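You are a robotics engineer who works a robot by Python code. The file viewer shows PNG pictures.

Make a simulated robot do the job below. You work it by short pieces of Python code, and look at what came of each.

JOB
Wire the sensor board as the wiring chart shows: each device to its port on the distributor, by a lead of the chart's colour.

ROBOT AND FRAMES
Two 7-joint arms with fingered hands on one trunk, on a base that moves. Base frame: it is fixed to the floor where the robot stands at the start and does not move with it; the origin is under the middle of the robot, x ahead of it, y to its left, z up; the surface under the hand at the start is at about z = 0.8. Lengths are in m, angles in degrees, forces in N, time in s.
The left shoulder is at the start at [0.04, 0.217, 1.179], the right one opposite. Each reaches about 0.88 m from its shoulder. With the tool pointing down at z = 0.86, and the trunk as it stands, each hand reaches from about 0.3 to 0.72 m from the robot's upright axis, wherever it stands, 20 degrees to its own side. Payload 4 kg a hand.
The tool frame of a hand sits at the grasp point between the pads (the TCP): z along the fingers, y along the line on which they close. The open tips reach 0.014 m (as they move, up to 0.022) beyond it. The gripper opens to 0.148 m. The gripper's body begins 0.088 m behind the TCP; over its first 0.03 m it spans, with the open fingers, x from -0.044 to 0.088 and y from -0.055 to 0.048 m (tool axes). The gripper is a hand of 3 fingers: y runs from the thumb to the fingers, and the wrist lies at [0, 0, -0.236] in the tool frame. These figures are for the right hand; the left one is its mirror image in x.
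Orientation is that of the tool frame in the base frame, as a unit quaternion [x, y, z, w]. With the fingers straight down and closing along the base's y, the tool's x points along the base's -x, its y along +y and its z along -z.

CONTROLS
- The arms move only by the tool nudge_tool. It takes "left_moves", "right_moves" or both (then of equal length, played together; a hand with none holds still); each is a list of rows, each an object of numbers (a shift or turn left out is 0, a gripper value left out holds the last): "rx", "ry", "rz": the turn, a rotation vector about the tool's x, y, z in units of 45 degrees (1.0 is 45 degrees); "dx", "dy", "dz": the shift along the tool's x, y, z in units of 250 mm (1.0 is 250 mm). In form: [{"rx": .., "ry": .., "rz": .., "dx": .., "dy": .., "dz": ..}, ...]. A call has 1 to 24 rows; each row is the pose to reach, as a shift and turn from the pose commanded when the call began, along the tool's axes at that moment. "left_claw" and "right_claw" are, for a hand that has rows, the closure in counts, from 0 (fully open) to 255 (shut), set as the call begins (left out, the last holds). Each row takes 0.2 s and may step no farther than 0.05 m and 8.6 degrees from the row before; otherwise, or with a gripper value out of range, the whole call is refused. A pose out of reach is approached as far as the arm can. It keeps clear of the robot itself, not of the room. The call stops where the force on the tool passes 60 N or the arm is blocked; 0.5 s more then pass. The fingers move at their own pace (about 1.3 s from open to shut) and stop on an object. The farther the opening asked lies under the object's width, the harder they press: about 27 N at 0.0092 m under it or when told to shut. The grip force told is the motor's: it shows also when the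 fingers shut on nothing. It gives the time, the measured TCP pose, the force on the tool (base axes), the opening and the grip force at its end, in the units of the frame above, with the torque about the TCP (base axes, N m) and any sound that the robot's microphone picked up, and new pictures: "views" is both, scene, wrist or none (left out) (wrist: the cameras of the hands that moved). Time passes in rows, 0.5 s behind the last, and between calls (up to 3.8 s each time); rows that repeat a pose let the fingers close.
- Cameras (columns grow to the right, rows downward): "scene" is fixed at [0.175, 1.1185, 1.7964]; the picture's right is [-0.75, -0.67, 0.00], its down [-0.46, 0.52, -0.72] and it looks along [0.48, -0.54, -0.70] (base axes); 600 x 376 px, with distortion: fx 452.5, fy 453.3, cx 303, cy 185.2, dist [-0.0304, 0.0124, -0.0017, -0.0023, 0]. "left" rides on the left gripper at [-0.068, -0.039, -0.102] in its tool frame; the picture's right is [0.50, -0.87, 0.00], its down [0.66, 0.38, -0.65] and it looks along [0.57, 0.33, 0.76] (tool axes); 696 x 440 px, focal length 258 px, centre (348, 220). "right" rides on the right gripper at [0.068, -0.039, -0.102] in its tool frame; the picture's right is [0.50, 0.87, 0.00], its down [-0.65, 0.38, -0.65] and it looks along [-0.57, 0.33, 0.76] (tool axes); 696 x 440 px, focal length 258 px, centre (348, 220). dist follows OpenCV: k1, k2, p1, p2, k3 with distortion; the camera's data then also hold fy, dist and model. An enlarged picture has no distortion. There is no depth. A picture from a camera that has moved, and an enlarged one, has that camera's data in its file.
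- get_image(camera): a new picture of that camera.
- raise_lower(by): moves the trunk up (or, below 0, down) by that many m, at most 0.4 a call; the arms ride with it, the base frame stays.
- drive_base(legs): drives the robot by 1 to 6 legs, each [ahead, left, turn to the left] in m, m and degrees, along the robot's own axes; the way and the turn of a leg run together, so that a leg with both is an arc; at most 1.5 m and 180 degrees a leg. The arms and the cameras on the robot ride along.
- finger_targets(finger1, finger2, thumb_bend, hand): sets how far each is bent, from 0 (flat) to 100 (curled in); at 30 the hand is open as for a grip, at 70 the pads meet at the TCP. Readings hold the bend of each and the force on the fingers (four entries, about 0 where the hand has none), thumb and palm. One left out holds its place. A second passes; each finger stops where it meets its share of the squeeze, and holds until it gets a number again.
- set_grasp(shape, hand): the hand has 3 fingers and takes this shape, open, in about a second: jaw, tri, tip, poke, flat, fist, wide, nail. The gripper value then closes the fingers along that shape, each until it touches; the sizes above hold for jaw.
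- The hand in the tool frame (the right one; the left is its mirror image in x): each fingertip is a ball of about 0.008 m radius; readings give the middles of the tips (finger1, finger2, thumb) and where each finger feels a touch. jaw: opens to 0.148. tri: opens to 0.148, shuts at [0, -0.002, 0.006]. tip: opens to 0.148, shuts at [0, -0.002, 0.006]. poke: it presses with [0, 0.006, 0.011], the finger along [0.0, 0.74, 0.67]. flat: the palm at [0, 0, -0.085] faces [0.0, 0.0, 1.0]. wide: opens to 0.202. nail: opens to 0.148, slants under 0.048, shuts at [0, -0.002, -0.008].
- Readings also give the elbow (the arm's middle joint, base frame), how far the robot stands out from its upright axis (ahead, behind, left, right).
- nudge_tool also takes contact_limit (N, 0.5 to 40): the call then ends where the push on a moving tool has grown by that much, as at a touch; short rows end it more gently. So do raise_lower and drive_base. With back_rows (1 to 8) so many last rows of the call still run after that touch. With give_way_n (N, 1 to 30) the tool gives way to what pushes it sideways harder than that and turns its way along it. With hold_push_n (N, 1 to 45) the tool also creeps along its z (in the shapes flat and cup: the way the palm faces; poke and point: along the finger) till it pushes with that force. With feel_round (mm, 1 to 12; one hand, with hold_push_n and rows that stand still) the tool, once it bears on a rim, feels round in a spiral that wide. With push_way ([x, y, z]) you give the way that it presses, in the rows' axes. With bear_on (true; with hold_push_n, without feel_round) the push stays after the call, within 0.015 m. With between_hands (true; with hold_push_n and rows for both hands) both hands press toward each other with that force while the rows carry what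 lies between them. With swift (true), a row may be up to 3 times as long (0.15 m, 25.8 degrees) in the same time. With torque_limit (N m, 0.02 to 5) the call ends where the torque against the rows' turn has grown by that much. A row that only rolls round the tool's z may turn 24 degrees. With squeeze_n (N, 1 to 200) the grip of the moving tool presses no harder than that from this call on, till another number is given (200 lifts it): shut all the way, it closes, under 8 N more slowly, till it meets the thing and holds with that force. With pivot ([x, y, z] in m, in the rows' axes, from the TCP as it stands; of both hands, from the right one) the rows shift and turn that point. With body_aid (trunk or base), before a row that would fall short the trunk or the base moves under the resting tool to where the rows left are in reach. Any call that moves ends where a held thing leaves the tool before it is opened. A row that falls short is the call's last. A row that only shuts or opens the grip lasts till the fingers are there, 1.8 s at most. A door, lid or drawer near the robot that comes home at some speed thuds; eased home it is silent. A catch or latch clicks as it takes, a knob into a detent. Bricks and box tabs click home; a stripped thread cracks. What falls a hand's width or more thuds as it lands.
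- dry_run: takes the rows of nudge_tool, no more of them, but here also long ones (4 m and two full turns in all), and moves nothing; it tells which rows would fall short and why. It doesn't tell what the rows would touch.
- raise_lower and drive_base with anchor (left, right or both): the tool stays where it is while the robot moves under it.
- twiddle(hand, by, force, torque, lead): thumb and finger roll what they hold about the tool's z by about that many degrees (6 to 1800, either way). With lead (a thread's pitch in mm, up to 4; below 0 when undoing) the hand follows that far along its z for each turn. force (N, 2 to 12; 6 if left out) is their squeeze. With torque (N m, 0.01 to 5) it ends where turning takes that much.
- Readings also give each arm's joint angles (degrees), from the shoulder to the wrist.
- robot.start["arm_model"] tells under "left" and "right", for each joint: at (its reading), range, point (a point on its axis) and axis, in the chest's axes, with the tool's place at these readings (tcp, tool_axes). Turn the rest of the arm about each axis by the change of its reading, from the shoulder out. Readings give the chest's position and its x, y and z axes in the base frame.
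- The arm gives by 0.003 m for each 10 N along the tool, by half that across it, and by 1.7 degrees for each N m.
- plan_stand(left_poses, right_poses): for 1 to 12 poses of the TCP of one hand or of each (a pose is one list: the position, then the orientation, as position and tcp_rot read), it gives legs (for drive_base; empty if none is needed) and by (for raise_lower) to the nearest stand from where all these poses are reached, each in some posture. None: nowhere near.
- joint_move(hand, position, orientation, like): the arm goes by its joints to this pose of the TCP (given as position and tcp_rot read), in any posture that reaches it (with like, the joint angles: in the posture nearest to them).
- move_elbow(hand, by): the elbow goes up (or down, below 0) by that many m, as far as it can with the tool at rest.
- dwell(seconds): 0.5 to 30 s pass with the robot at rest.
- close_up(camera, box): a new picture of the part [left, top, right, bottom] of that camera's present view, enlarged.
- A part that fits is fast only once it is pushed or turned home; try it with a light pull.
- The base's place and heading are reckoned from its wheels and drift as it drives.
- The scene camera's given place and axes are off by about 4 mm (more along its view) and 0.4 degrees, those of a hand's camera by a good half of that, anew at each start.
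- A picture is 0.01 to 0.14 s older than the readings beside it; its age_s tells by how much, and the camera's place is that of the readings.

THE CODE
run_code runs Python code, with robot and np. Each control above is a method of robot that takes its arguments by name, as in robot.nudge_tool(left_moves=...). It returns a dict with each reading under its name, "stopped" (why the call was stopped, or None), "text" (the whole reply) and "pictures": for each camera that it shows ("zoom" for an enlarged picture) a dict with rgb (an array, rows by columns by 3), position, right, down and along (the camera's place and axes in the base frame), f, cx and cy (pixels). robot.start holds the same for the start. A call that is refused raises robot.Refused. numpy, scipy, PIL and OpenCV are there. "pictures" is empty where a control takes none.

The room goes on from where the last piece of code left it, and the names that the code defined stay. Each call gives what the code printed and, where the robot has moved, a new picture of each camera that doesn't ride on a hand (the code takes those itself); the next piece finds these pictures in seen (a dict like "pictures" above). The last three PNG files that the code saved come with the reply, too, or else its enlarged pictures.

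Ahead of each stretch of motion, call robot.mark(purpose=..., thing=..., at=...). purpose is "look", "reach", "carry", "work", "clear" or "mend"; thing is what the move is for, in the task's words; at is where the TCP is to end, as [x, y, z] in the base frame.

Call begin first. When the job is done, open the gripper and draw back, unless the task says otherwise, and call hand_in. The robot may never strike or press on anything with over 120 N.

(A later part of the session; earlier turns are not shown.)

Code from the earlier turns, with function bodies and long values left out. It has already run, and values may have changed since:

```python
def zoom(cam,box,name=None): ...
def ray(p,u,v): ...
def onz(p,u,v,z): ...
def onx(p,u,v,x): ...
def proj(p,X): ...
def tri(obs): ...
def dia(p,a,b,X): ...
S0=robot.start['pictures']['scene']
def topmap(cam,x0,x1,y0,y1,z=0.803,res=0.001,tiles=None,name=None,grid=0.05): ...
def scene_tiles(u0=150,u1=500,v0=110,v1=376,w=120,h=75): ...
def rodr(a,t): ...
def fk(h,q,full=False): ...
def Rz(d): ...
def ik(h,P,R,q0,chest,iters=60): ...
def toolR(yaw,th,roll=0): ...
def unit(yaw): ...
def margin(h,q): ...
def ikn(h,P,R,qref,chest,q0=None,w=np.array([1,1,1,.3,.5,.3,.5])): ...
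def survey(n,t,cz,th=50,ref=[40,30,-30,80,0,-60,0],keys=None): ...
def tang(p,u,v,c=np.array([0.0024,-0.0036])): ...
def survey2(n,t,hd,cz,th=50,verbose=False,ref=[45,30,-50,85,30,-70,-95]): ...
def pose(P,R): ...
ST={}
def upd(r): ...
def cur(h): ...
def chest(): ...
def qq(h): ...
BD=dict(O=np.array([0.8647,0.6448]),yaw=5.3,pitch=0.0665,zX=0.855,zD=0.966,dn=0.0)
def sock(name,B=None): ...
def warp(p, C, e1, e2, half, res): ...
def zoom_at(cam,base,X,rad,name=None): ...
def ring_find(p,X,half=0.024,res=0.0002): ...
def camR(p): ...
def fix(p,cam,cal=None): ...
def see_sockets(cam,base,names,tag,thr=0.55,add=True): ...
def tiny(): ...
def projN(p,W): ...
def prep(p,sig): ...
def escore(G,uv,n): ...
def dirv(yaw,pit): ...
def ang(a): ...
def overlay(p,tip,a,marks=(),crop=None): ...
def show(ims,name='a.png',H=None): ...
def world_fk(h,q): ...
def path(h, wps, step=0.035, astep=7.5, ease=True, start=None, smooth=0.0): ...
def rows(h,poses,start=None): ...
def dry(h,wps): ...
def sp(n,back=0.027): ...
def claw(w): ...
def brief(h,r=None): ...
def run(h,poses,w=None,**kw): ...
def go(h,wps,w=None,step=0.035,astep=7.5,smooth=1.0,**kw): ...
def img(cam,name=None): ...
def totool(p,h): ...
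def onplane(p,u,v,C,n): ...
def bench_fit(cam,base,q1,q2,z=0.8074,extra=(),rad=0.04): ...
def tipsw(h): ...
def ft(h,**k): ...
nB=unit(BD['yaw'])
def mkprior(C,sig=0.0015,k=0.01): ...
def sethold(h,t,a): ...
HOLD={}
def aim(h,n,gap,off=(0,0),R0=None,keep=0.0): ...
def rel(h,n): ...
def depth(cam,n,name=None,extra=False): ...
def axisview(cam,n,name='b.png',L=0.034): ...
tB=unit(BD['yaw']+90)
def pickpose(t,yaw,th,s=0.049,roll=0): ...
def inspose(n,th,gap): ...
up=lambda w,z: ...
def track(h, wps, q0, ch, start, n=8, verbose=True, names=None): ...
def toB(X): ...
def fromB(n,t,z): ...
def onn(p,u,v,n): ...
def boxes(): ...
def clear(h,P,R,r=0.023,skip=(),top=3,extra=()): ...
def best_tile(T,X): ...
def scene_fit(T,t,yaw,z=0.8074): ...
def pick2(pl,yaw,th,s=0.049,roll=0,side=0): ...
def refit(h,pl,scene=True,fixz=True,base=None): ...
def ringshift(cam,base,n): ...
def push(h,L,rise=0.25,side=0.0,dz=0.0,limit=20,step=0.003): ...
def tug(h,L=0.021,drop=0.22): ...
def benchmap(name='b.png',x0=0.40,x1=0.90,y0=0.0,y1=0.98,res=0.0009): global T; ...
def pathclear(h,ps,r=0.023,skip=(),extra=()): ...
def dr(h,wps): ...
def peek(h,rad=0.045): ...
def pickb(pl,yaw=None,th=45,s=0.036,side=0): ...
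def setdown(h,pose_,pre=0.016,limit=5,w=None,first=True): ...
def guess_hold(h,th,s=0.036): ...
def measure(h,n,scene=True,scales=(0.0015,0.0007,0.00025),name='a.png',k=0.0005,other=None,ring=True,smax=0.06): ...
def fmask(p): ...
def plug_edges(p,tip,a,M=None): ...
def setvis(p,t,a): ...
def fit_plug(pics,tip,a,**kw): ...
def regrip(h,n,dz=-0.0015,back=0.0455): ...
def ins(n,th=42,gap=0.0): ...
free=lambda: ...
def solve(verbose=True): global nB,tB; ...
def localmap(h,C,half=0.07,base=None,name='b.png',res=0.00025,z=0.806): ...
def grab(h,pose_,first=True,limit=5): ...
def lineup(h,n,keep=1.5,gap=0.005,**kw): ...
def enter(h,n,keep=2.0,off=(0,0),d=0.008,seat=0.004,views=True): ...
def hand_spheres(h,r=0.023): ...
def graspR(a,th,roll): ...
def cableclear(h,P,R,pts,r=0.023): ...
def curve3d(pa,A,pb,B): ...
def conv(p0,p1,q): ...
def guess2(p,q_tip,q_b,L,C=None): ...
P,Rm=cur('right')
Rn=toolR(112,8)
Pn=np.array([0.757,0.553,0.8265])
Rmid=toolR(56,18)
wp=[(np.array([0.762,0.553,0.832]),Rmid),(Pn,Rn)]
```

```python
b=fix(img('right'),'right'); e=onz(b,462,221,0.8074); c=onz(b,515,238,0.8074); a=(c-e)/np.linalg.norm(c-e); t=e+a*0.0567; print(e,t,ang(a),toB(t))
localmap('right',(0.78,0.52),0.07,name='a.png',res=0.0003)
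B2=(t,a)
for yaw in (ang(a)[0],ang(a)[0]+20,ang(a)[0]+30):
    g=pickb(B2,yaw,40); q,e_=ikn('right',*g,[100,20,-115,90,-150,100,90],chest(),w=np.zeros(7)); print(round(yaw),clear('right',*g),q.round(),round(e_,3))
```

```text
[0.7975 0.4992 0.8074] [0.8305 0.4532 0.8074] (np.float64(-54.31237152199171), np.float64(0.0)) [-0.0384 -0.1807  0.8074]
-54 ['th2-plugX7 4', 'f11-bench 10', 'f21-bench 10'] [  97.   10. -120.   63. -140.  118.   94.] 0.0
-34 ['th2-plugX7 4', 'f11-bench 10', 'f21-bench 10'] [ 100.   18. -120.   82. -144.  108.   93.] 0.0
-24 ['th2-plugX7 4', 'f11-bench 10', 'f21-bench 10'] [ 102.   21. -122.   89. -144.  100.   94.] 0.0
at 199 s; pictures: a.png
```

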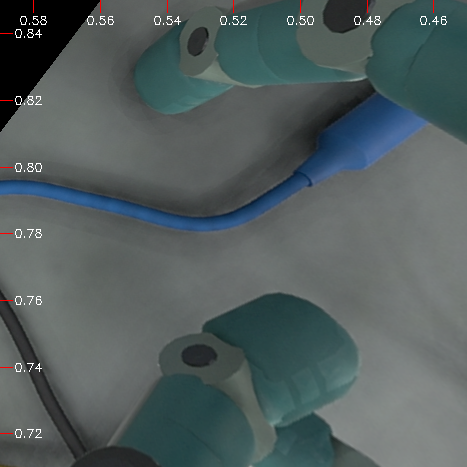

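```python
P,Rm=cur('right'); g=pickb(B2,-45,44); st=(g[0]-unit(-45)*0.05+[0,0,0.014],g[1])
robot.mark(purpose='mend',thing='plug of the blue lead for the beacon',at=g[0].tolist())
r=run('right',[(P+[-0.004,0,0.012],Rm),(P+[-0.008,0,0.024],Rm)])
r=ft('right',finger1=62,finger2=62)
wp=[(np.array([0.752,0.545,0.86]),toolR(35,25)),(st[0]+[0,0,0.012],st[1])]
print(pathclear('right',path('right',wp,smooth=1)))
if dr('right',wp+[st,g]):
    r=go('right',wp,step=0.02,astep=7.9); print(ST['right_fingertips'])
    b=img('right','b.png'); B2,ims=refit('right',B2,base=b,scene=False); show(ims,H=300)
else: tiny()
```

```text
right t=199.9 stop: None P [0.7492 0.553  0.8489] yaw/pit 112.0 -37.0 F [0.1, 0.1, 0.5] w 0.0518 grip 0.1 ff [0.0, 0.0, 0.0, 0.0, 0.1, 0.0] q [104, 25, -111, 73, -94, 87, -67] el [0.6431, 0.2695, 1.1294]
   ! right joints allow a turn about the tool's z of: [240.0, -100.0]
right t=200.9 P [0.7492 0.5531 0.8491] F [0.2, 0.4, 0.2] ff [0.0, 0.0, 0.0, 0.0, 0.0, 0.1] grip 0.1 tips [[0.0229, 0.0132, 0.0069], [-0.0202, 0.0114, 0.0063], [0.0, 0.02, -0.025]] [60.0, 62.0, 92.0] z [0.8404 0.8413 0.8711] []
[('cam-dev6', 20), ('f12-plugX7', 25), ('f11-plugX7', 26), ('cam-dev7', 26)]
every row is in reach
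right t=206.4 stop: None P [0.7756 0.5178 0.8454] yaw/pit -45.0 -0.9 F [0.3, 0.5, 0.9] w 0.0176 grip 0.0 ff [0.0, 0.1, 0.0, 0.1, 0.1, 0.1] q [103, 7, -122, 75, -140, 119, 97] el [0.6112, 0.3743, 1.1252]
   ! right joints allow a turn about the tool's z of: [90.0, -280.0]
[[0.0205, 0.0122, 0.0061], [-0.0201, 0.0111, 0.0055], [-0.0005, 0.019, -0.0184]]
plug [0.8285 0.4573 0.8074] yaw -53.9 score 0.54 moved [-2.   4.1  0. ]
at 206 s; pictures: scene, b.png, a.png
```

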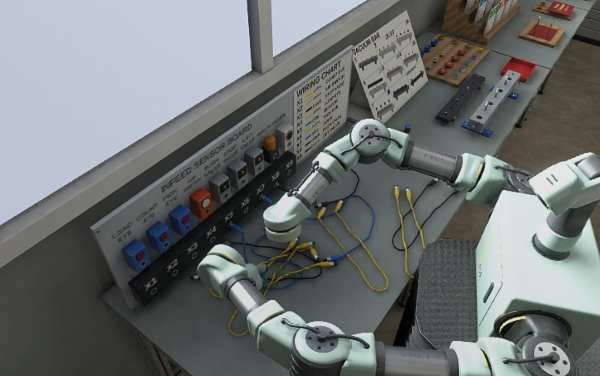

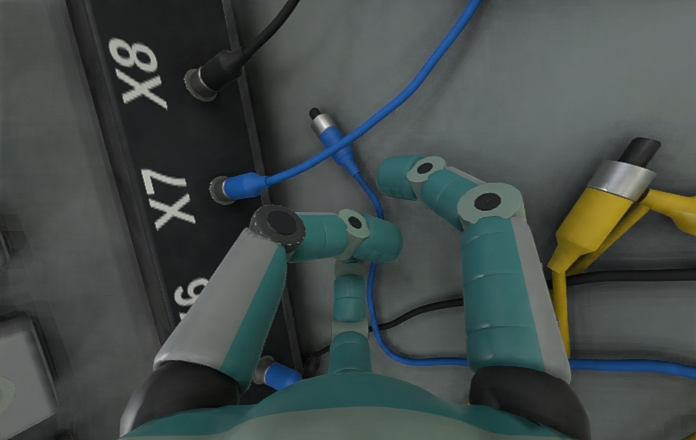

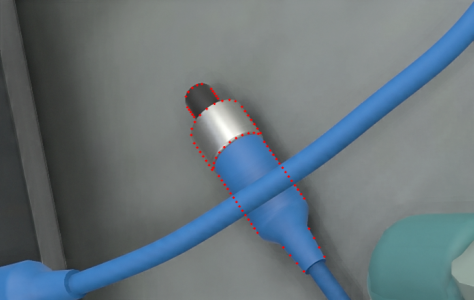

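```python
benchmap('b.png',0.40,0.92,0.0,0.98)
img('scene','a.png')
```

```text
at 206 s; pictures: b.png, a.png
```

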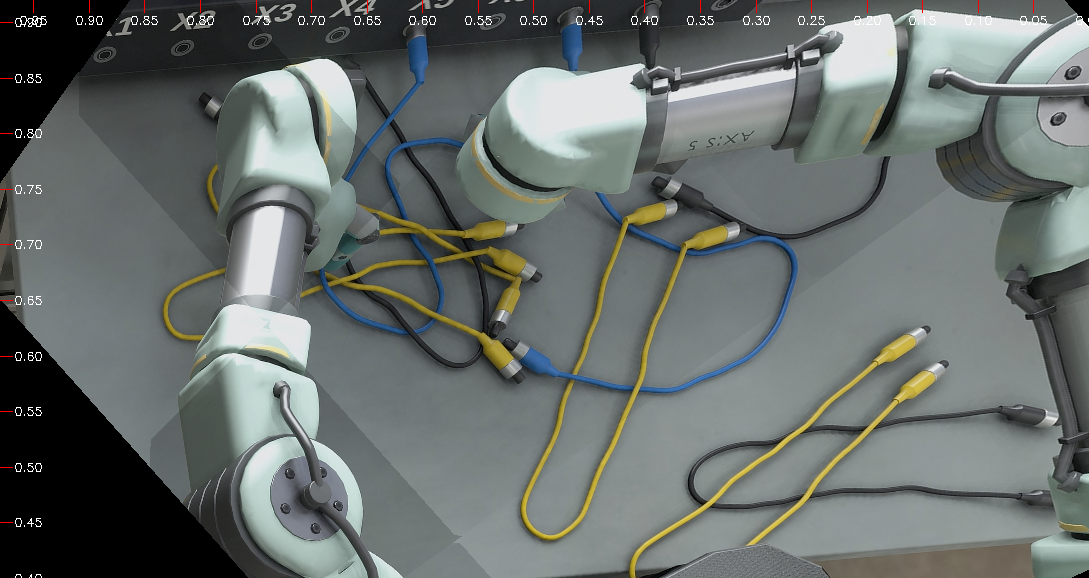

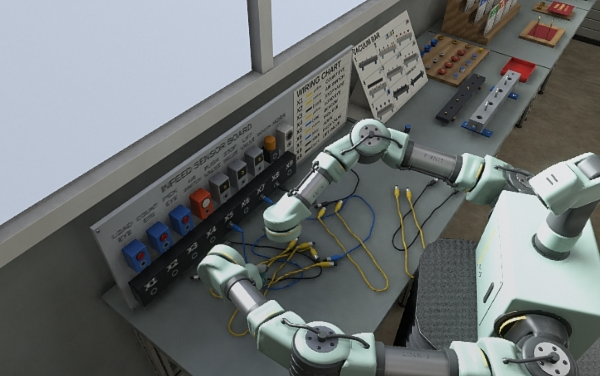

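```python
h='right'
p=img('right','a.png')
print(B2, ST['right_fingertips'], ST['right_bend'], tipsw('right'))
B2,ims=refit('right',B2,scene=False)
show(ims,'b.png')
for yw in (-45,-50,-54):
    g=pickb(B2,yw,44,s=0.035); print(yw,g[0],clear('right',*g,top=4), g[0]-cur(h)[0])
print(sock('X7'),sock('X8'),sock('D8'))
```

```text
(array([0.8285, 0.4573, 0.8074]), array([ 0.5889, -0.8082,  0.    ])) [[0.0205, 0.0122, 0.0061], [-0.0201, 0.0111, 0.0055], [-0.0005, 0.019, -0.0184]] [61.0, 62.0, 90.0] [[0.7579 0.5065 0.8326]
 [0.7869 0.5349 0.8337]
 [0.7573 0.5369 0.8454]]
plug [0.8285 0.4573 0.8074] yaw -53.9 score 0.52 moved [ 0. -0.  0.]
-45 [0.809  0.4845 0.8183] ['th2-plugX7 4', 'f11-bench 8', 'f21-bench 8', 'th0-bench 10'] [ 0.0334 -0.0333 -0.0271]
-50 [0.8089 0.4844 0.8183] ['th2-plugX7 4', 'f11-bench 8', 'f21-bench 8', 'th0-bench 10'] [ 0.0333 -0.0334 -0.0271]
-54 [0.8089 0.4843 0.8183] ['th2-plugX7 3', 'f11-bench 8', 'f21-bench 8', 'th0-bench 10'] [ 0.0333 -0.0335 -0.0271]
[0.8647 0.505  0.8602] [0.8703 0.4392 0.8602] [0.8701 0.4392 0.9702]
at 206 s; pictures: a.png, b.png
```

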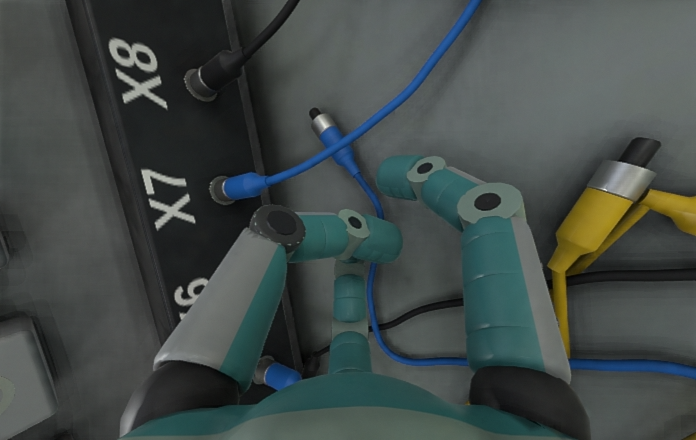

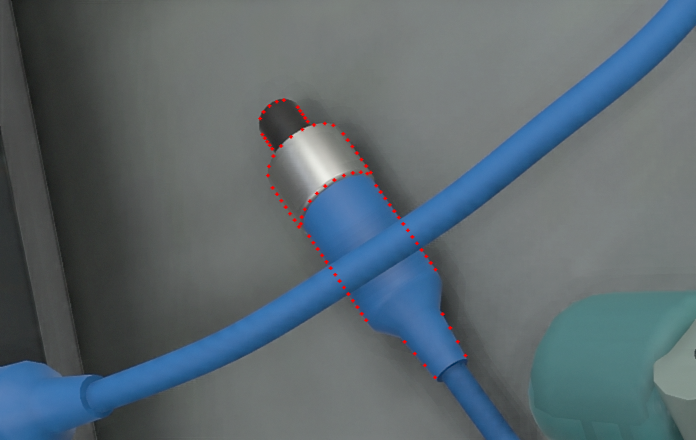

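```python
h='right'
g=pickb(B2,-49,44,s=0.0345)
robot.mark(purpose='reach',thing='free plug of the blue lead from X5',at=g[0].tolist())
w1=(g[0]-B2[1]*0.027+[0,0,0.008],g[1]); w2=up(g,0.005)
r=go(h,[w1,w2],step=0.008,contact_limit=4)
print(tipsw(h)); p=img(h,'a.png')
B2n,ims=refit('right',B2,scene=False,base=p); show(ims,'b.png')
```

```text
right t=209.1 stop: None P [0.8068 0.4828 0.8235] yaw/pit -49.1 -0.9 F [-1.5, 1.4, 0.0] w 0.0181 grip 0.0 ff [0.1, 0.0, 0.1, 0.1, 0.1, 0.0] q [100, 10, -124, 71, -140, 116, 97] el [0.6238, 0.3586, 1.1064]
   ! right joints allow a turn about the tool's z of: [90.0, -280.0]
[[0.7884 0.4728 0.8106]
 [0.8193 0.4991 0.8118]
 [0.7899 0.5031 0.8235]]
plug [0.8282 0.457  0.8074] yaw -54.1 score 0.48 moved [-0.3 -0.3  0. ]
at 209 s; pictures: scene, a.png, b.png
```

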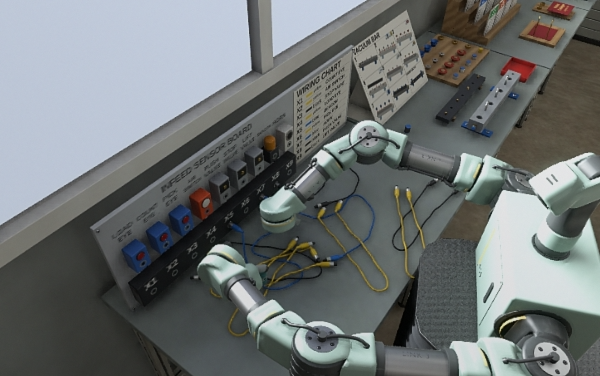

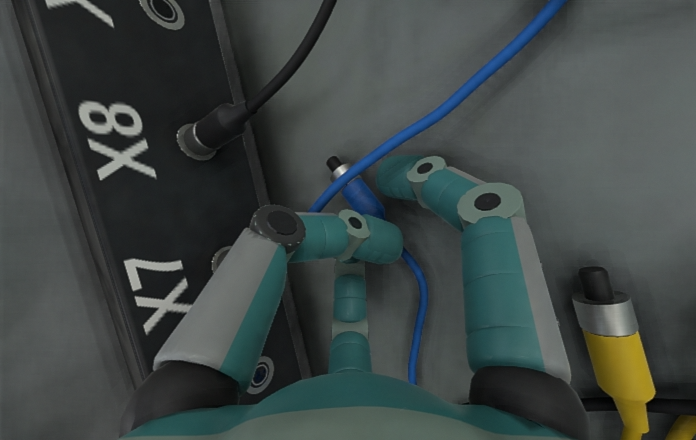

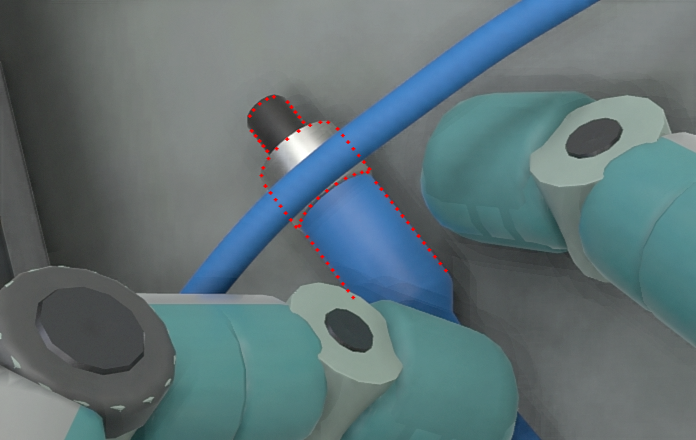

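```python
g=pickb(B2n,-49,44,s=0.0345); g=(g[0]-unit(41)*0.0008,g[1])
ok=grab(h,g,first=False,limit=5); print(ok)
p=img(h,'a.png'); zoom(h,[270,110,440,250],'b.png')
```

```text
right t=210.4 stop: stopped in row 2 (right hand): the force on the tool changed by as much as was asked; the commanded pose now lies on the row's line, as far along as the tool got P [0.8096 0.4819 0.8215] yaw/pit -49.1 -0.8 F [-2.4, -1.8, 4.8] w 0.016 grip 2.9 ff [3.2, 2.4, 0.0, 0.0, 0.0, 0.0] q [100, 10, -124, 70, -140, 116, 97] el [0.6238, 0.3577, 1.104]
   ! right_touch: [[0.0143, 0.0158, 0.015], [-0.017, 0.0168, 0.0149], -]
   ! right joints allow a turn about the tool's z of: [90.0, -280.0]
   ! stopped in row 2 (right hand): the force on the tool changed by as much as was asked; the commanded pose now lies on the row's line, as far along as the tool got
   err [ 1.1 -1.4  3.2] [[0.0176, 0.0131, 0.006], [-0.0194, 0.0112, 0.0065], [0.0006, 0.0187, -0.019]] [0.808  0.8091 0.8221]
right t=211.5 P [0.8095 0.4841 0.8197] F [-2.4, 1.3, 0.2] ff [2.3, 2.9, 0.0, 0.0, 0.0, 0.1] grip 3.0 tips [[0.0131, 0.0044, 0.0095], [-0.0138, 0.0064, 0.009], [0.0003, 0.0196, -0.0182]] [66.0, 65.0, 89.0] z [0.8098 0.8088 0.8192] ['right_touch: [[0.0069, 0.0049, 0.0099], [-0.0091, 0.0064, 0.0117], -]']
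right t=212.6 P [0.8096 0.484  0.8194] F [-2.1, 1.2, 0.4] ff [6.1, 6.1, 0.1, 0.1, 0.0, 0.0] grip 6.1 tips [[0.013, 0.0012, 0.0079], [-0.013, 0.004, 0.0081], [0.0, 0.019, -0.0184]] [67.0, 66.0, 91.0] z [0.8129 0.8108 0.8194] ['right_touch: [[0.007, 0.0033, 0.0093], [-0.0074, 0.0046, 0.0093], -]']
True
at 213 s; pictures: scene, a.png, b.png
```

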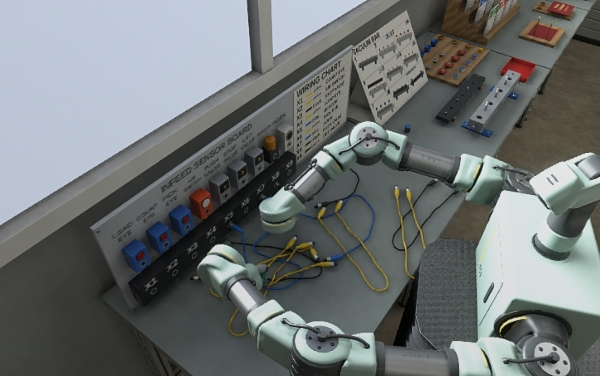

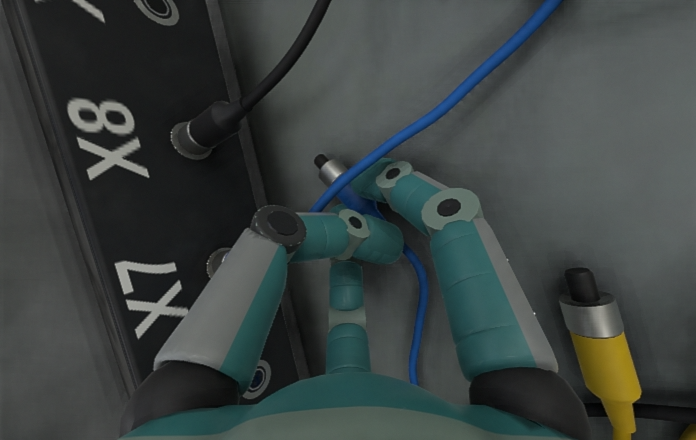

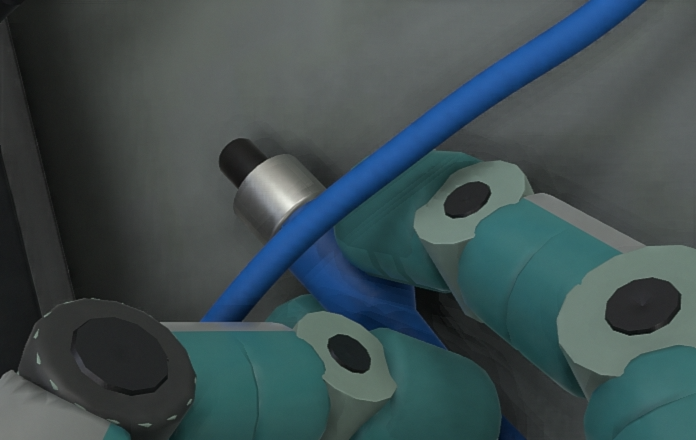

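```python
P,Rm=cur(h); guess_hold(h,44,0.031)
fin=aim(h,'D8',0.016,R0=toolR(BD['yaw'],44))
robot.mark(purpose='carry',thing='blue plug to the BEACON',at=fin[0].tolist())
w1=(P-unit(-52)*0.03+[0,0,0.005],Rm)
w2=(P-unit(-50)*0.058+[0,0,0.018],toolR(-38,44))
w3=(np.array([0.762,0.522,0.885]),toolR(-15,44))
print(dr(h,[w1,w2,w3,fin]))
r=go(h,[w1,w2,w3],step=0.012,astep=6,smooth=0.7)
print(ST[h+'_fingertips']); peek(h)
img(h,'b.png')
```

```text
every row is in reach
True
right t=215.3 stop: None P [0.7616 0.5198 0.8853] yaw/pit -15.0 -0.8 F [-0.3, -0.4, -0.9] w 0.0184 grip 5.9 ff [5.9, 5.8, 0.0, 0.0, 0.1, 0.0] q [111, 18, -121, 102, -146, 107, 93] el [0.6219, 0.3067, 1.1709]
   ! right_touch: [[0.0075, 0.0028, 0.0087], [-0.0083, 0.0051, 0.0085], -]
   ! right joints allow a turn about the tool's z of: [90.0, -280.0]
[[0.013, 0.0012, 0.0079], [-0.013, 0.004, 0.0081], [0.0, 0.0191, -0.0185]]
at 215 s; pictures: scene, a.png, b.png
```

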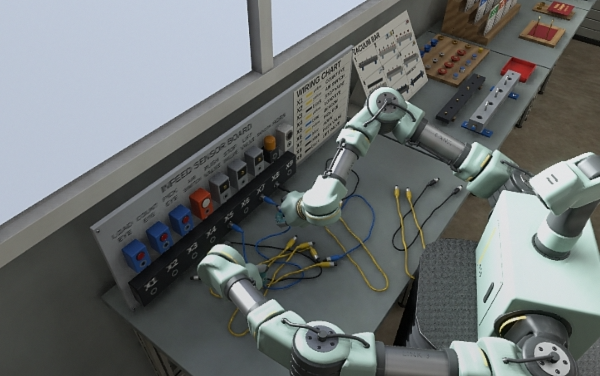

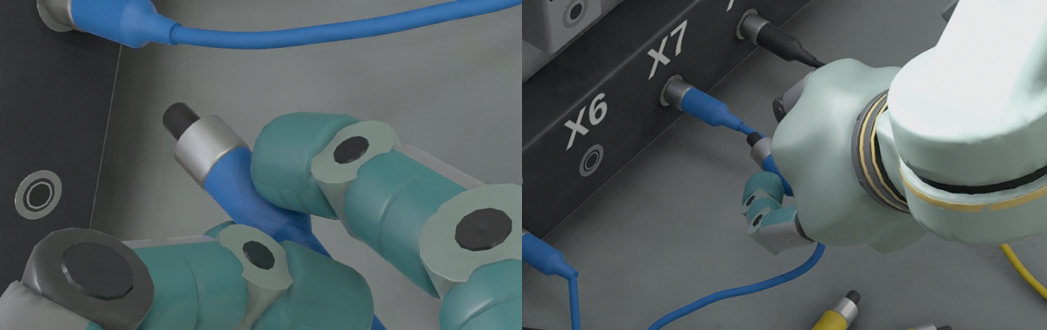

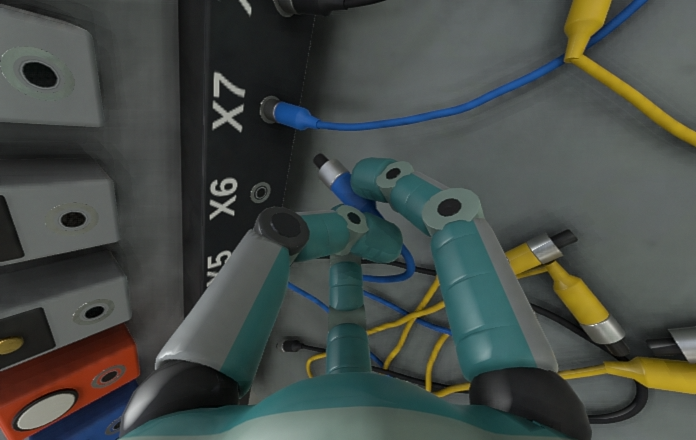

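```python
measure(h,'X6',ring=False,name='a.png')
print(HOLD[h]); fin=aim(h,'D8',0.013); print(fin[0],clear(h,*fin)); dr(h,[fin])
```

```text
was [-68.8 -54.3  16.2 -19.8   0.2] now (n,t,z,yaw,pitch) [-67.2 -53.8  15.9 -18.2   1.1] score 0.75 s 32.4 pinch off [-0.  -0.1  0.9] th 43
(array([-0.001 , -0.0195,  0.0318]), array([-0.0283, -0.7298,  0.683 ]))
[0.8214 0.4351 0.9801] ['th2-dev8 39', 'f20-dev8 40', 'f10-dev8 41']
every row is in reach
at 215 s; pictures: scene, a.png
```

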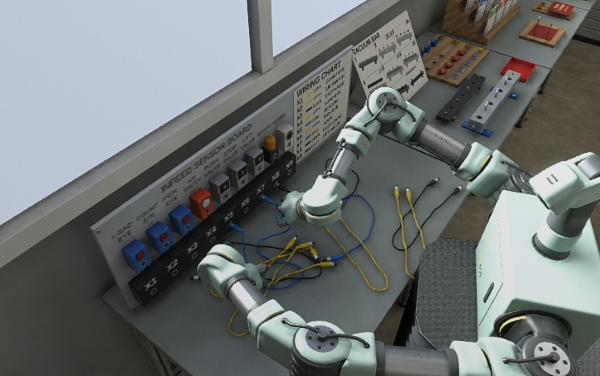

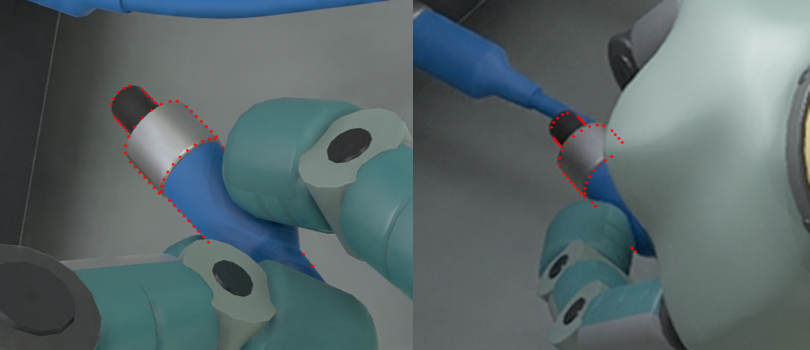

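```python
fin=aim(h,'D8',0.009); mid=(fin[0]-nB*0.025+tB*0.012+[0,0,-0.008],fin[1])
r=go(h,[mid,fin],step=0.022,astep=6,smooth=0.8)
measure(h,'D8',name='a.png')
show([axisview(h,'D8',None),axisview('scene','D8',None)],'b.png',H=230)
```

```text
right t=218.5 stop: None P [0.8253 0.4347 0.9793] yaw/pit 3.0 -1.9 F [-0.4, 1.0, -0.7] w 0.0176 grip 6.3 ff [5.8, 6.0, 0.0, 0.0, 0.1, 0.1] q [122, 40, -118, 108, -140, 91, 66] el [0.6124, 0.1553, 1.2049]
   ! right_touch: [[0.0074, 0.0049, 0.0086], [-0.0077, 0.0055, 0.0091], -]
   ! right joints allow a turn about the tool's z of: [130.0, -250.0]
cam shift [0.3 0.4 0.5] was [-9.1 -0.9 -0.8 -0.3 -0. ] now (n,t,z,yaw,pitch) [-8.7 -3.2  4.6 -5.7 11.2] score 0.90 s 34.2 pinch off [-0.3 -0.2  1.6] th 32
at 219 s; pictures: scene, a.png, b.png
```

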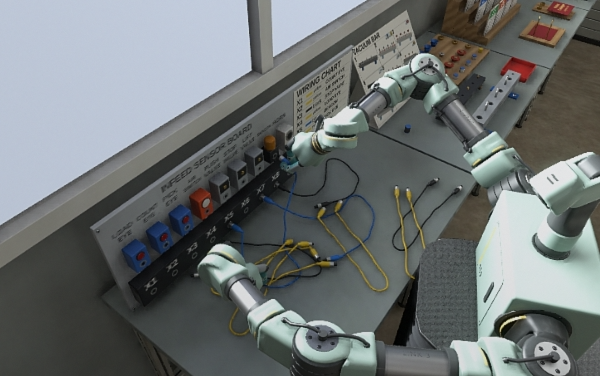

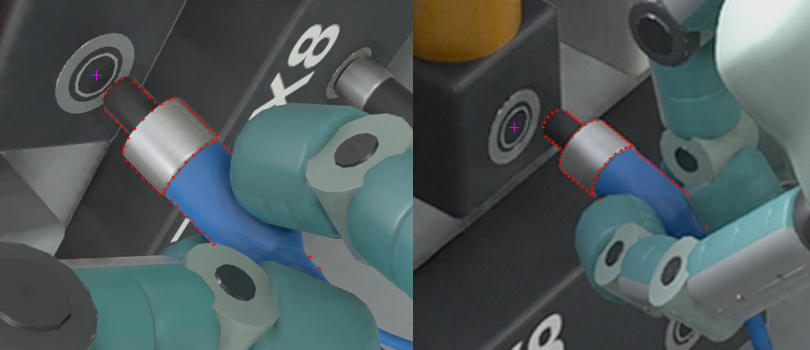

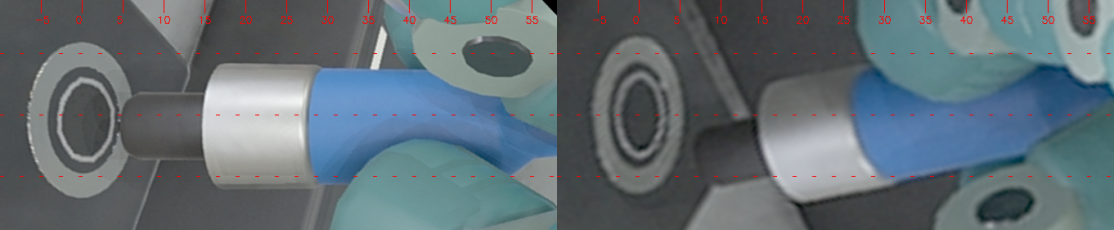

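```python
for keep in (0,3,5):
    for gap in (0.005,-0.008,-0.014):
        w=aim(h,'D8',gap,keep=keep); print(keep,gap,clear(h,*w,r=0.013,top=4))
dr(h,[aim(h,'D8',0.004,keep=2),aim(h,'D8',-0.02,keep=2)])
zoom_at('scene',fix(S0,'scene'),sock('D8')+[0,0,0.04],0.1,'a.png')
zoom_at('scene',fix(S0,'scene'),np.array([0.76,0.56,0.85]),0.15,'b.png')
```

```text
0 0.005 ['th2-dev8 21', 'f10-dev8 29', 'f20-dev8 30', 'f10-dev9 41']
0 -0.008 ['th2-dev8 8', 'f10-dev8 16', 'f20-dev8 17', 'f10-dev9 32']
0 -0.014 ['th2-dev8 3', 'f10-dev8 10', 'f20-dev8 11', 'f10-dev9 27']
3 0.005 ['th2-dev8 24', 'f10-dev8 29', 'f20-dev8 30', 'f10-dev9 42']
3 -0.008 ['th2-dev8 11', 'f10-dev8 16', 'f20-dev8 17', 'f10-dev9 33']
3 -0.014 ['th2-dev8 5', 'f10-dev8 10', 'f20-dev8 11', 'f10-dev9 28']
5 0.005 ['th2-dev8 26', 'f10-dev8 29', 'f20-dev8 30', 'f10-dev9 42']
5 -0.008 ['th2-dev8 13', 'f10-dev8 16', 'f20-dev8 17', 'f20-dev7 33']
5 -0.014 ['th2-dev8 7', 'f10-dev8 10', 'f20-dev8 11', 'f10-dev9 29']
every row is in reach
at 219 s; pictures: scene, a.png, b.png
```

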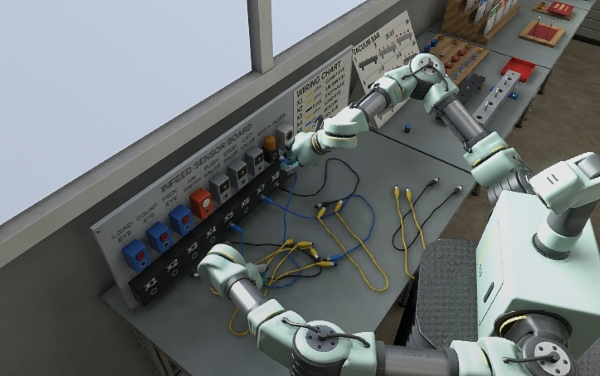

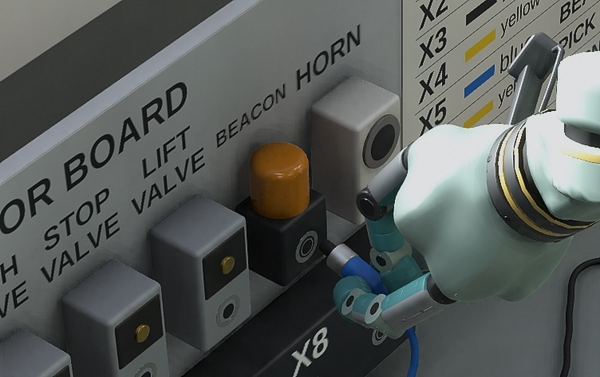

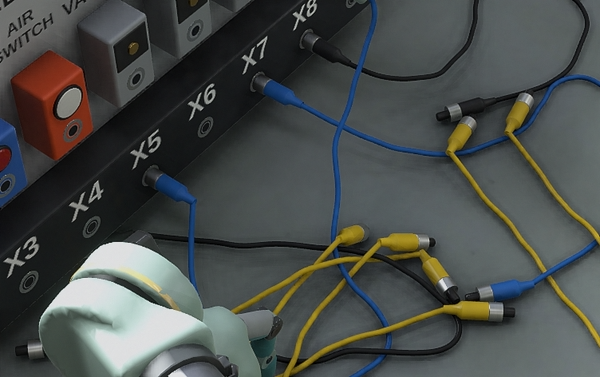

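```python
r=upd(robot.dwell(seconds=0.5)); print([l for l in r['text'].split('\n') if 'force' in l or 'torque' in l])
pl=img('left','a.png')
zoom_at('scene',fix(S0,'scene'),np.array([0.70,0.59,0.82]),0.08,'b.png')
```

```text
['left_force: [0.0, -0.1, 0.8]', 'left_mean force: [-0.15, -0.29, 0.7]', 'left_torque: [0.04, 0.0, 0.03]', 'left_grasp_force: 0.1', 'left_finger forces: [0.1, 0.0, 0.1, 0.0, 0.0, 0.0]', 'right_force: [-0.4, 1.1, -0.9]', 'right_mean force: [-0.54, 0.55, -0.68]', 'right_torque: [0.03, 0.0, -0.02]', 'right_grasp_force: 6.1', 'right_finger forces: [5.7, 6.1, 0.0, 0.1, 0.1, 0.0]']
at 219 s; pictures: scene, a.png, b.png
```

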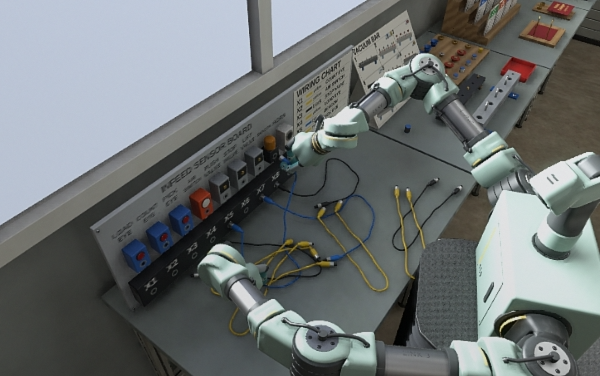

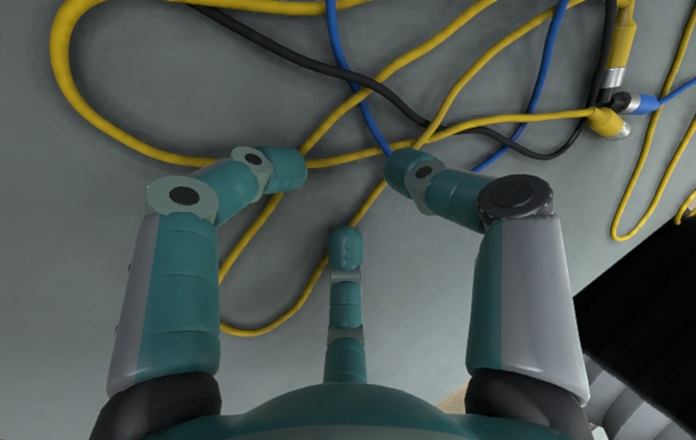

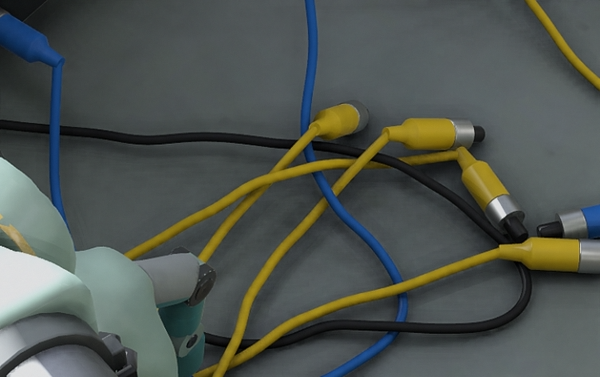

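```python
robot.mark(purpose='carry',thing='blue plug to the BEACON, drawing slack in its lead',at=aim(h,'D8',0.006,keep=2)[0].tolist())
r=ft(h,finger1=85,finger2=85)
P,Rm=cur(h); fin=aim(h,'D8',0.008,keep=2)
far=(P+[-0.004,-0.058,0.04],Rm)
print(clear(h,*far,r=0.013)); 
if dr(h,[far,fin]) and min(ST[h+'_finger forces'][:2])>5:
    r=go(h,[far,fin],step=0.018,astep=4)
    measure(h,'D8',name='a.png')
    zoom_at('scene',fix(S0,'scene'),np.array([0.76,0.54,0.87]),0.13,'b.png')
```

```text
right t=220.1 P [0.8252 0.4344 0.9795] F [-0.3, 0.6, -0.7] ff [7.5, 8.1, 0.1, 0.1, 0.0, 0.0] grip 7.8 tips [[0.0119, 0.0018, 0.0073], [-0.0139, 0.0022, 0.0072], [-0.0005, 0.0199, -0.0233]] [68.0, 67.0, 90.0] z [0.973  0.9727 0.9829] ['right_touch: [[0.007, 0.002, 0.0082], [-0.0084, 0.0027, 0.0079], -]']
['f20-dev9 42', 'f10-dev9 42', 'f20-dev8 48']
every row is in reach
right t=222.4 stop: None P [0.8267 0.4364 0.9805] yaw/pit 8.0 -11.4 F [0.8, 0.8, -0.1] w 0.0217 grip 7.5 ff [7.7, 7.6, 0.1, 0.0, 0.0, 0.0] q [122, 42, -115, 100, -127, 88, 52] el [0.6126, 0.1481, 1.1989]
   ! right_touch: [[0.0075, 0.0017, 0.0083], [-0.008, 0.0026, 0.0079], -]
   ! right joints allow a turn about the tool's z of: [150.0, -230.0]
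cam shift [-0.7  0.5 -0. ] was [-8.3  1.5 -0.1 -0.6  1.8] now (n,t,z,yaw,pitch) [-8.1  0.2  2.  -1.6  4.4] score 0.86 s 33.4 pinch off [-0.2  0.9  2.3] th 29
at 223 s; pictures: scene, a.png, b.png
```

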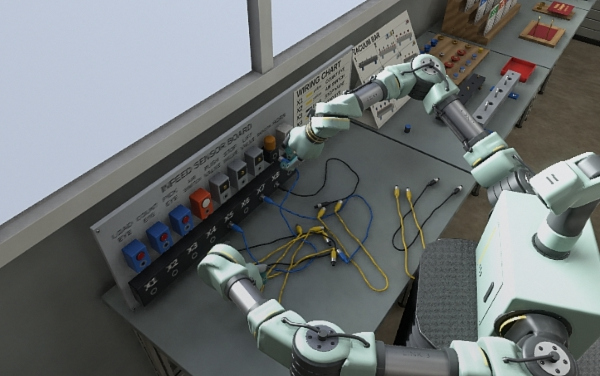

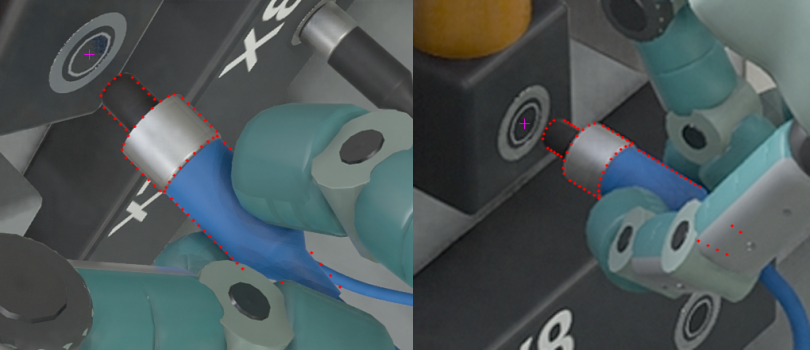

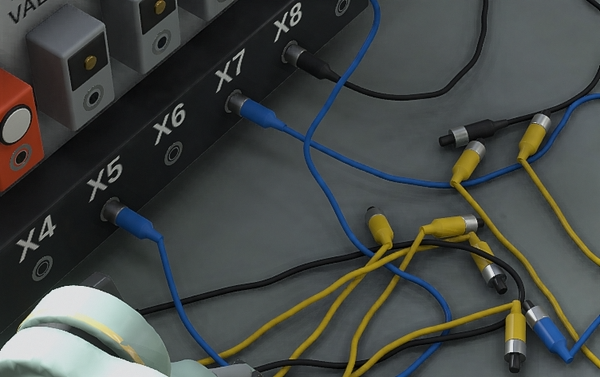

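```python
lineup(h,'D8',keep=1.5,gap=0.0035)
show([axisview(h,'D8',None),axisview('scene','D8',None)],'a.png',H=230)
```

```text
right t=223.3 stop: None P [0.8322 0.4355 0.9787] yaw/pit 9.1 -14.3 F [0.1, -0.7, -0.3] w 0.0215 grip 7.2 ff [7.7, 7.6, 0.0, 0.0, 0.1, 0.0] q [122, 41, -116, 96, -122, 87, 47] el [0.6123, 0.1524, 1.2008]
   ! right_touch: [[0.0069, 0.0024, 0.0078], [-0.0084, 0.0032, 0.0076], -]
   ! right joints allow a turn about the tool's z of: [150.0, -220.0]
ring not found 0.45 [ 0.     -0.0002 -0.0004]
cam shift [0. 0. 0.] was [-3.1 -0.6 -1.5 -0.6  1.5] now (n,t,z,yaw,pitch) [-2.7 -0.4 -0.5 -1.   0.9] score 0.86 s 33.9 pinch off [-0.   0.4  0.9] th 30
at 223 s; pictures: scene, b.png, a.png
```

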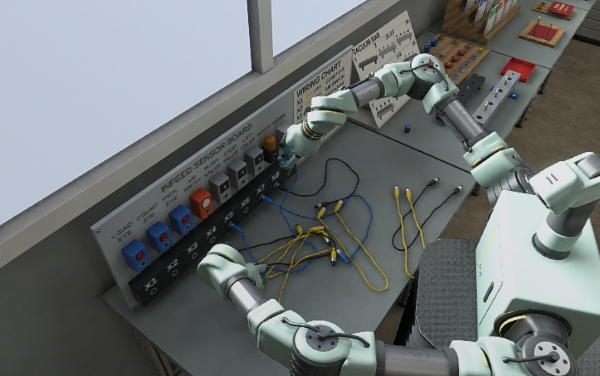

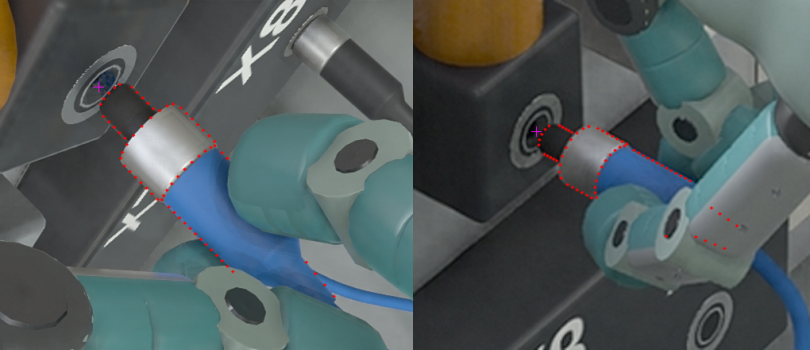

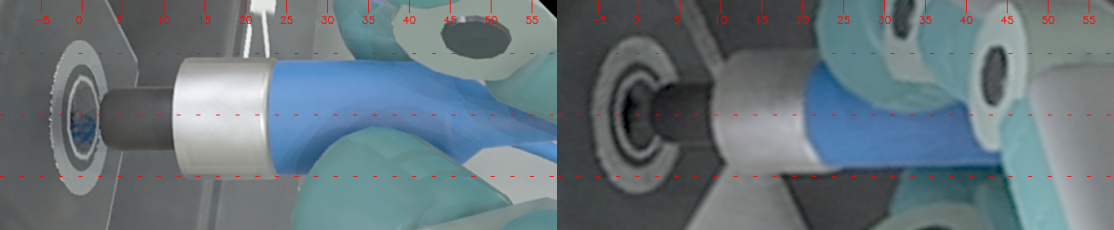

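```python
def enter(h,n,d=0.007,limit=3.0,off=(0,0),gain=1.0):
    P,Rm=cur(h); e=rel(h,n)[:3]/1000
    lat=tB*(off[0]-gain*e[1])+np.array([0,0,off[1]-gain*e[2]]); L=d-e[0]; k=int(np.ceil(L/0.003))
    r=run(h,[(P+lat+nB*s,Rm) for s in np.linspace(0,L,k+1)[1:]],contact_limit=limit)
    print('   rel',rel(h,n),'F',np.round(Rz(-BD['yaw'])@np.array(ST[h+'_force']),1))
    show([axisview(h,n,None),axisview('scene',n,None)],H=230); return r
robot.mark(purpose='work',thing='push the blue plug into the BEACON',at=(cur(h)[0]+nB*0.012).tolist())
r=enter(h,'D8')
```

```text
right t=224.8 stop: stopped in row 4 (right hand): the force on the tool changed by as much as was asked; the commanded pose now lies on the row's line, as far along as the tool got P [0.8401 0.436  0.9805] yaw/pit 9.1 -14.3 F [-1.3, -0.4, -0.1] w 0.0214 grip 8.2 ff [7.9, 7.8, 0.0, 0.1, 0.0, 0.1] q [121, 41, -116, 94, -121, 86, 46] el [0.6132, 0.1562, 1.2005]
   ! right_touch: [[0.0067, 0.0031, 0.0082], [-0.0078, 0.0035, 0.0084], -]
   ! right joints allow a turn about the tool's z of: [150.0, -220.0]
   ! stopped in row 4 (right hand): the force on the tool changed by as much as was asked; the commanded pose now lies on the row's line, as far along as the tool got
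   rel [ 5.2 -0.5  1.3 -1.   0.9] F [-1.3 -0.3 -0.1]
at 225 s; pictures: scene, a.png
```

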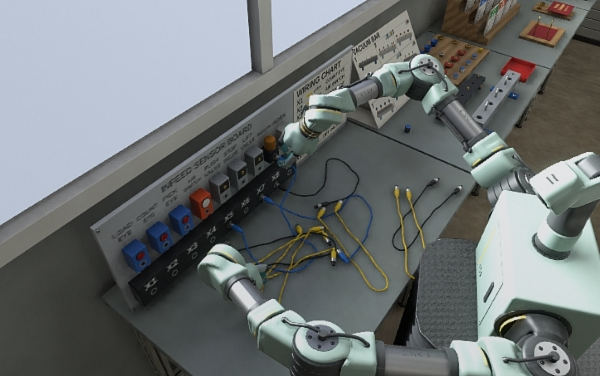

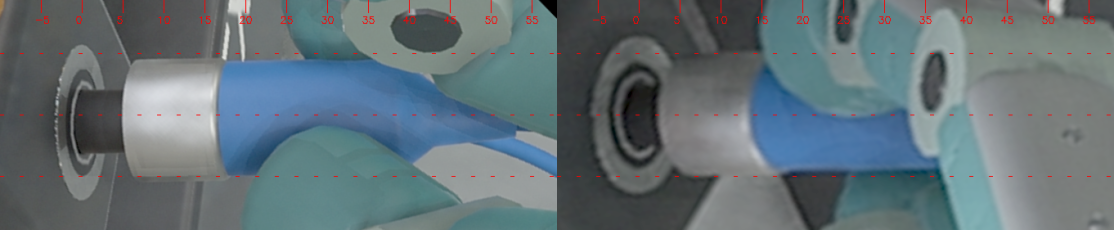

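```python
r=push(h,0.006,rise=0.0,limit=6.5)
show([axisview(h,'D8',None),axisview('scene','D8',None)],H=230)
print(rel(h,'D8'),clear(h,*cur(h),r=0.013))
```

```text
right t=226.0 stop: None P [0.8409 0.4383 0.9805] yaw/pit 9.2 -14.4 F [-5.6, -1.1, -0.6] w 0.0202 grip 8.9 ff [9.0, 8.1, 0.1, 0.0, 0.0, 0.0] q [121, 40, -116, 93, -121, 86, 45] el [0.6137, 0.1589, 1.2001]
   ! right_touch: [[0.0063, 0.0045, 0.0095], [-0.0075, 0.0052, 0.0079], -]
   ! right joints allow a turn about the tool's z of: [150.0, -220.0]
   F(n,t,z) [-5.7 -0.6 -0.6] [[0.0115, 0.0038, 0.0077], [-0.0121, 0.0031, 0.0068]]
[ 6.2  1.7  1.2 -0.9  0.8] ['th2-dev8 10', 'f10-dev8 18', 'f20-dev8 20']
at 226 s; pictures: scene, a.png
```

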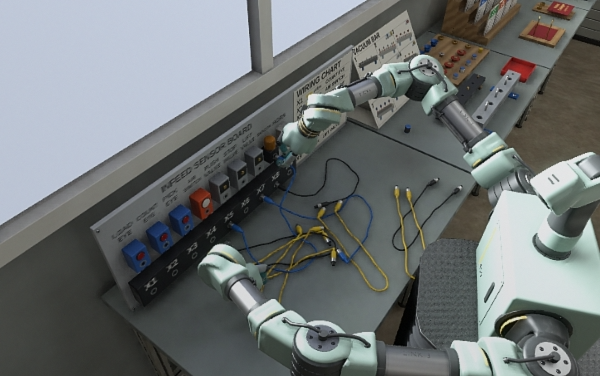

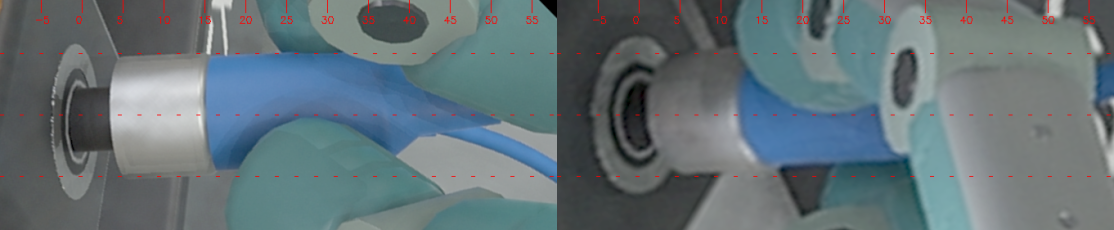

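```python
def regrip(h,n,dz=-0.0015,back=0.0455,th=None,yaw=None,op=63,side=0.0):
    r=ft(h,finger1=op,finger2=op); P,Rm=cur(h)
    if th is not None: Rm=toolR(BD['yaw'] if yaw is None else yaw,th)
    t=np.array(ST[h+'_fingertips']); cx=(t[0,0]+t[1,0])/2
    Pn=sock(n)-nB*back+tB*side+[0,0,dz]-Rm@np.array([cx/2,0.002,0.006])
    r=go(h,[(Pn,Rm)],step=0.012,astep=6); i1=axisview('scene',n,None); i2=axisview(h,n,None); show([i2,i1],H=230)
    print('   tips(n,t,z)',np.round(1000*(tipsw(h)[:2]-sock(n))@Rz(BD['yaw']),1).tolist())
regrip(h,'D8',th=40)
```

```text
right t=227.0 P [0.8445 0.4376 0.9797] F [-0.4, -0.3, -0.1] ff [0.1, 0.0, 0.1, 0.0, 0.0, 0.0] grip 0.1 tips [[0.0186, 0.0101, 0.0056], [-0.0188, 0.0104, 0.0075], [-0.0001, 0.0187, -0.018]] [63.0, 62.0, 89.0] z [0.9697 0.968  0.9856] []
right t=228.2 stop: None P [0.8221 0.4345 0.9767] yaw/pit 5.2 -4.9 F [-0.7, 0.3, 0.0] w 0.0158 grip 0.1 ff [0.1, 0.1, 0.0, 0.1, 0.1, 0.1] q [123, 42, -118, 107, -136, 88, 63] el [0.6095, 0.1465, 1.1999]
   ! right joints allow a turn about the tool's z of: [130.0, -250.0]
   tips(n,t,z) [[-52.4, -18.6, -4.0], [-52.2, 17.7, -4.5]]
at 228 s; pictures: scene, a.png
```

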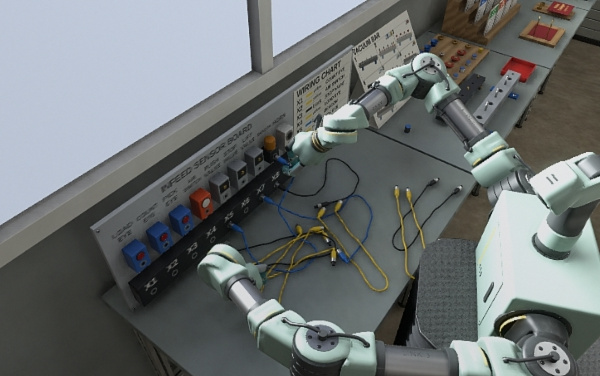

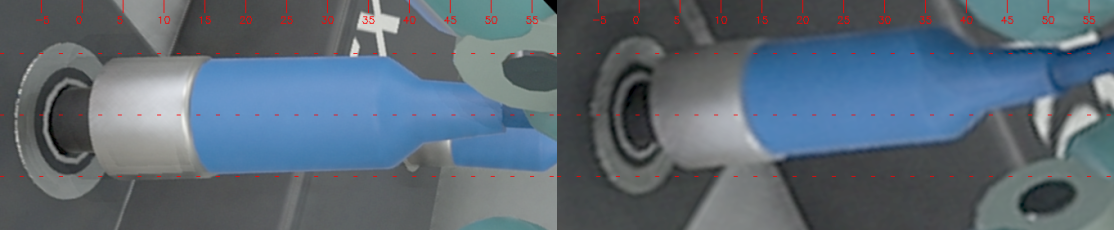

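```python
def fit_in(h,n,depth=0.005,name='b.png',cams=None):
    S=sock(n); t0=S+nB*depth; pics=[]
    if h:
        base=fix(img(h),h); pics.append(fix(zoom_at(h,base,S-nB*0.022,0.034),h))
    pics.append(fix(zoom_at('scene',fix(S0,'scene'),S-nB*0.022,0.034),'scene'))
    best=None
    for dp,dy in ((0,0),(5,0),(4,4),(4,-4)):
        o=fit_plug(pics,t0,dirv(BD['yaw']+dy,dp),flat=False,scales=(0.0015,0.0007,0.00025))
        if best is None or o[2]>best[2]: best=o
    t,a,s=best; B=Rz(-BD['yaw'])
    print(n,'nose',np.round(1000*B@(t-S),1),'yaw,pitch',np.round(np.array(ang(a))-[BD['yaw'],0],1),'boot',np.round(1000*B@(t-0.05*a-S),1),'score %.2f'%s)
    if name: show([overlay(p,t,a) for p in pics],name,H=300)
    return t,a
t,a=fit_in(h,'D8')
```

```text
D8 nose [ 5.1 -0.5 -0.5] yaw,pitch [-3.9  3.4] boot [-44.7   2.9  -3.5] score 0.96
at 228 s; pictures: b.png
```

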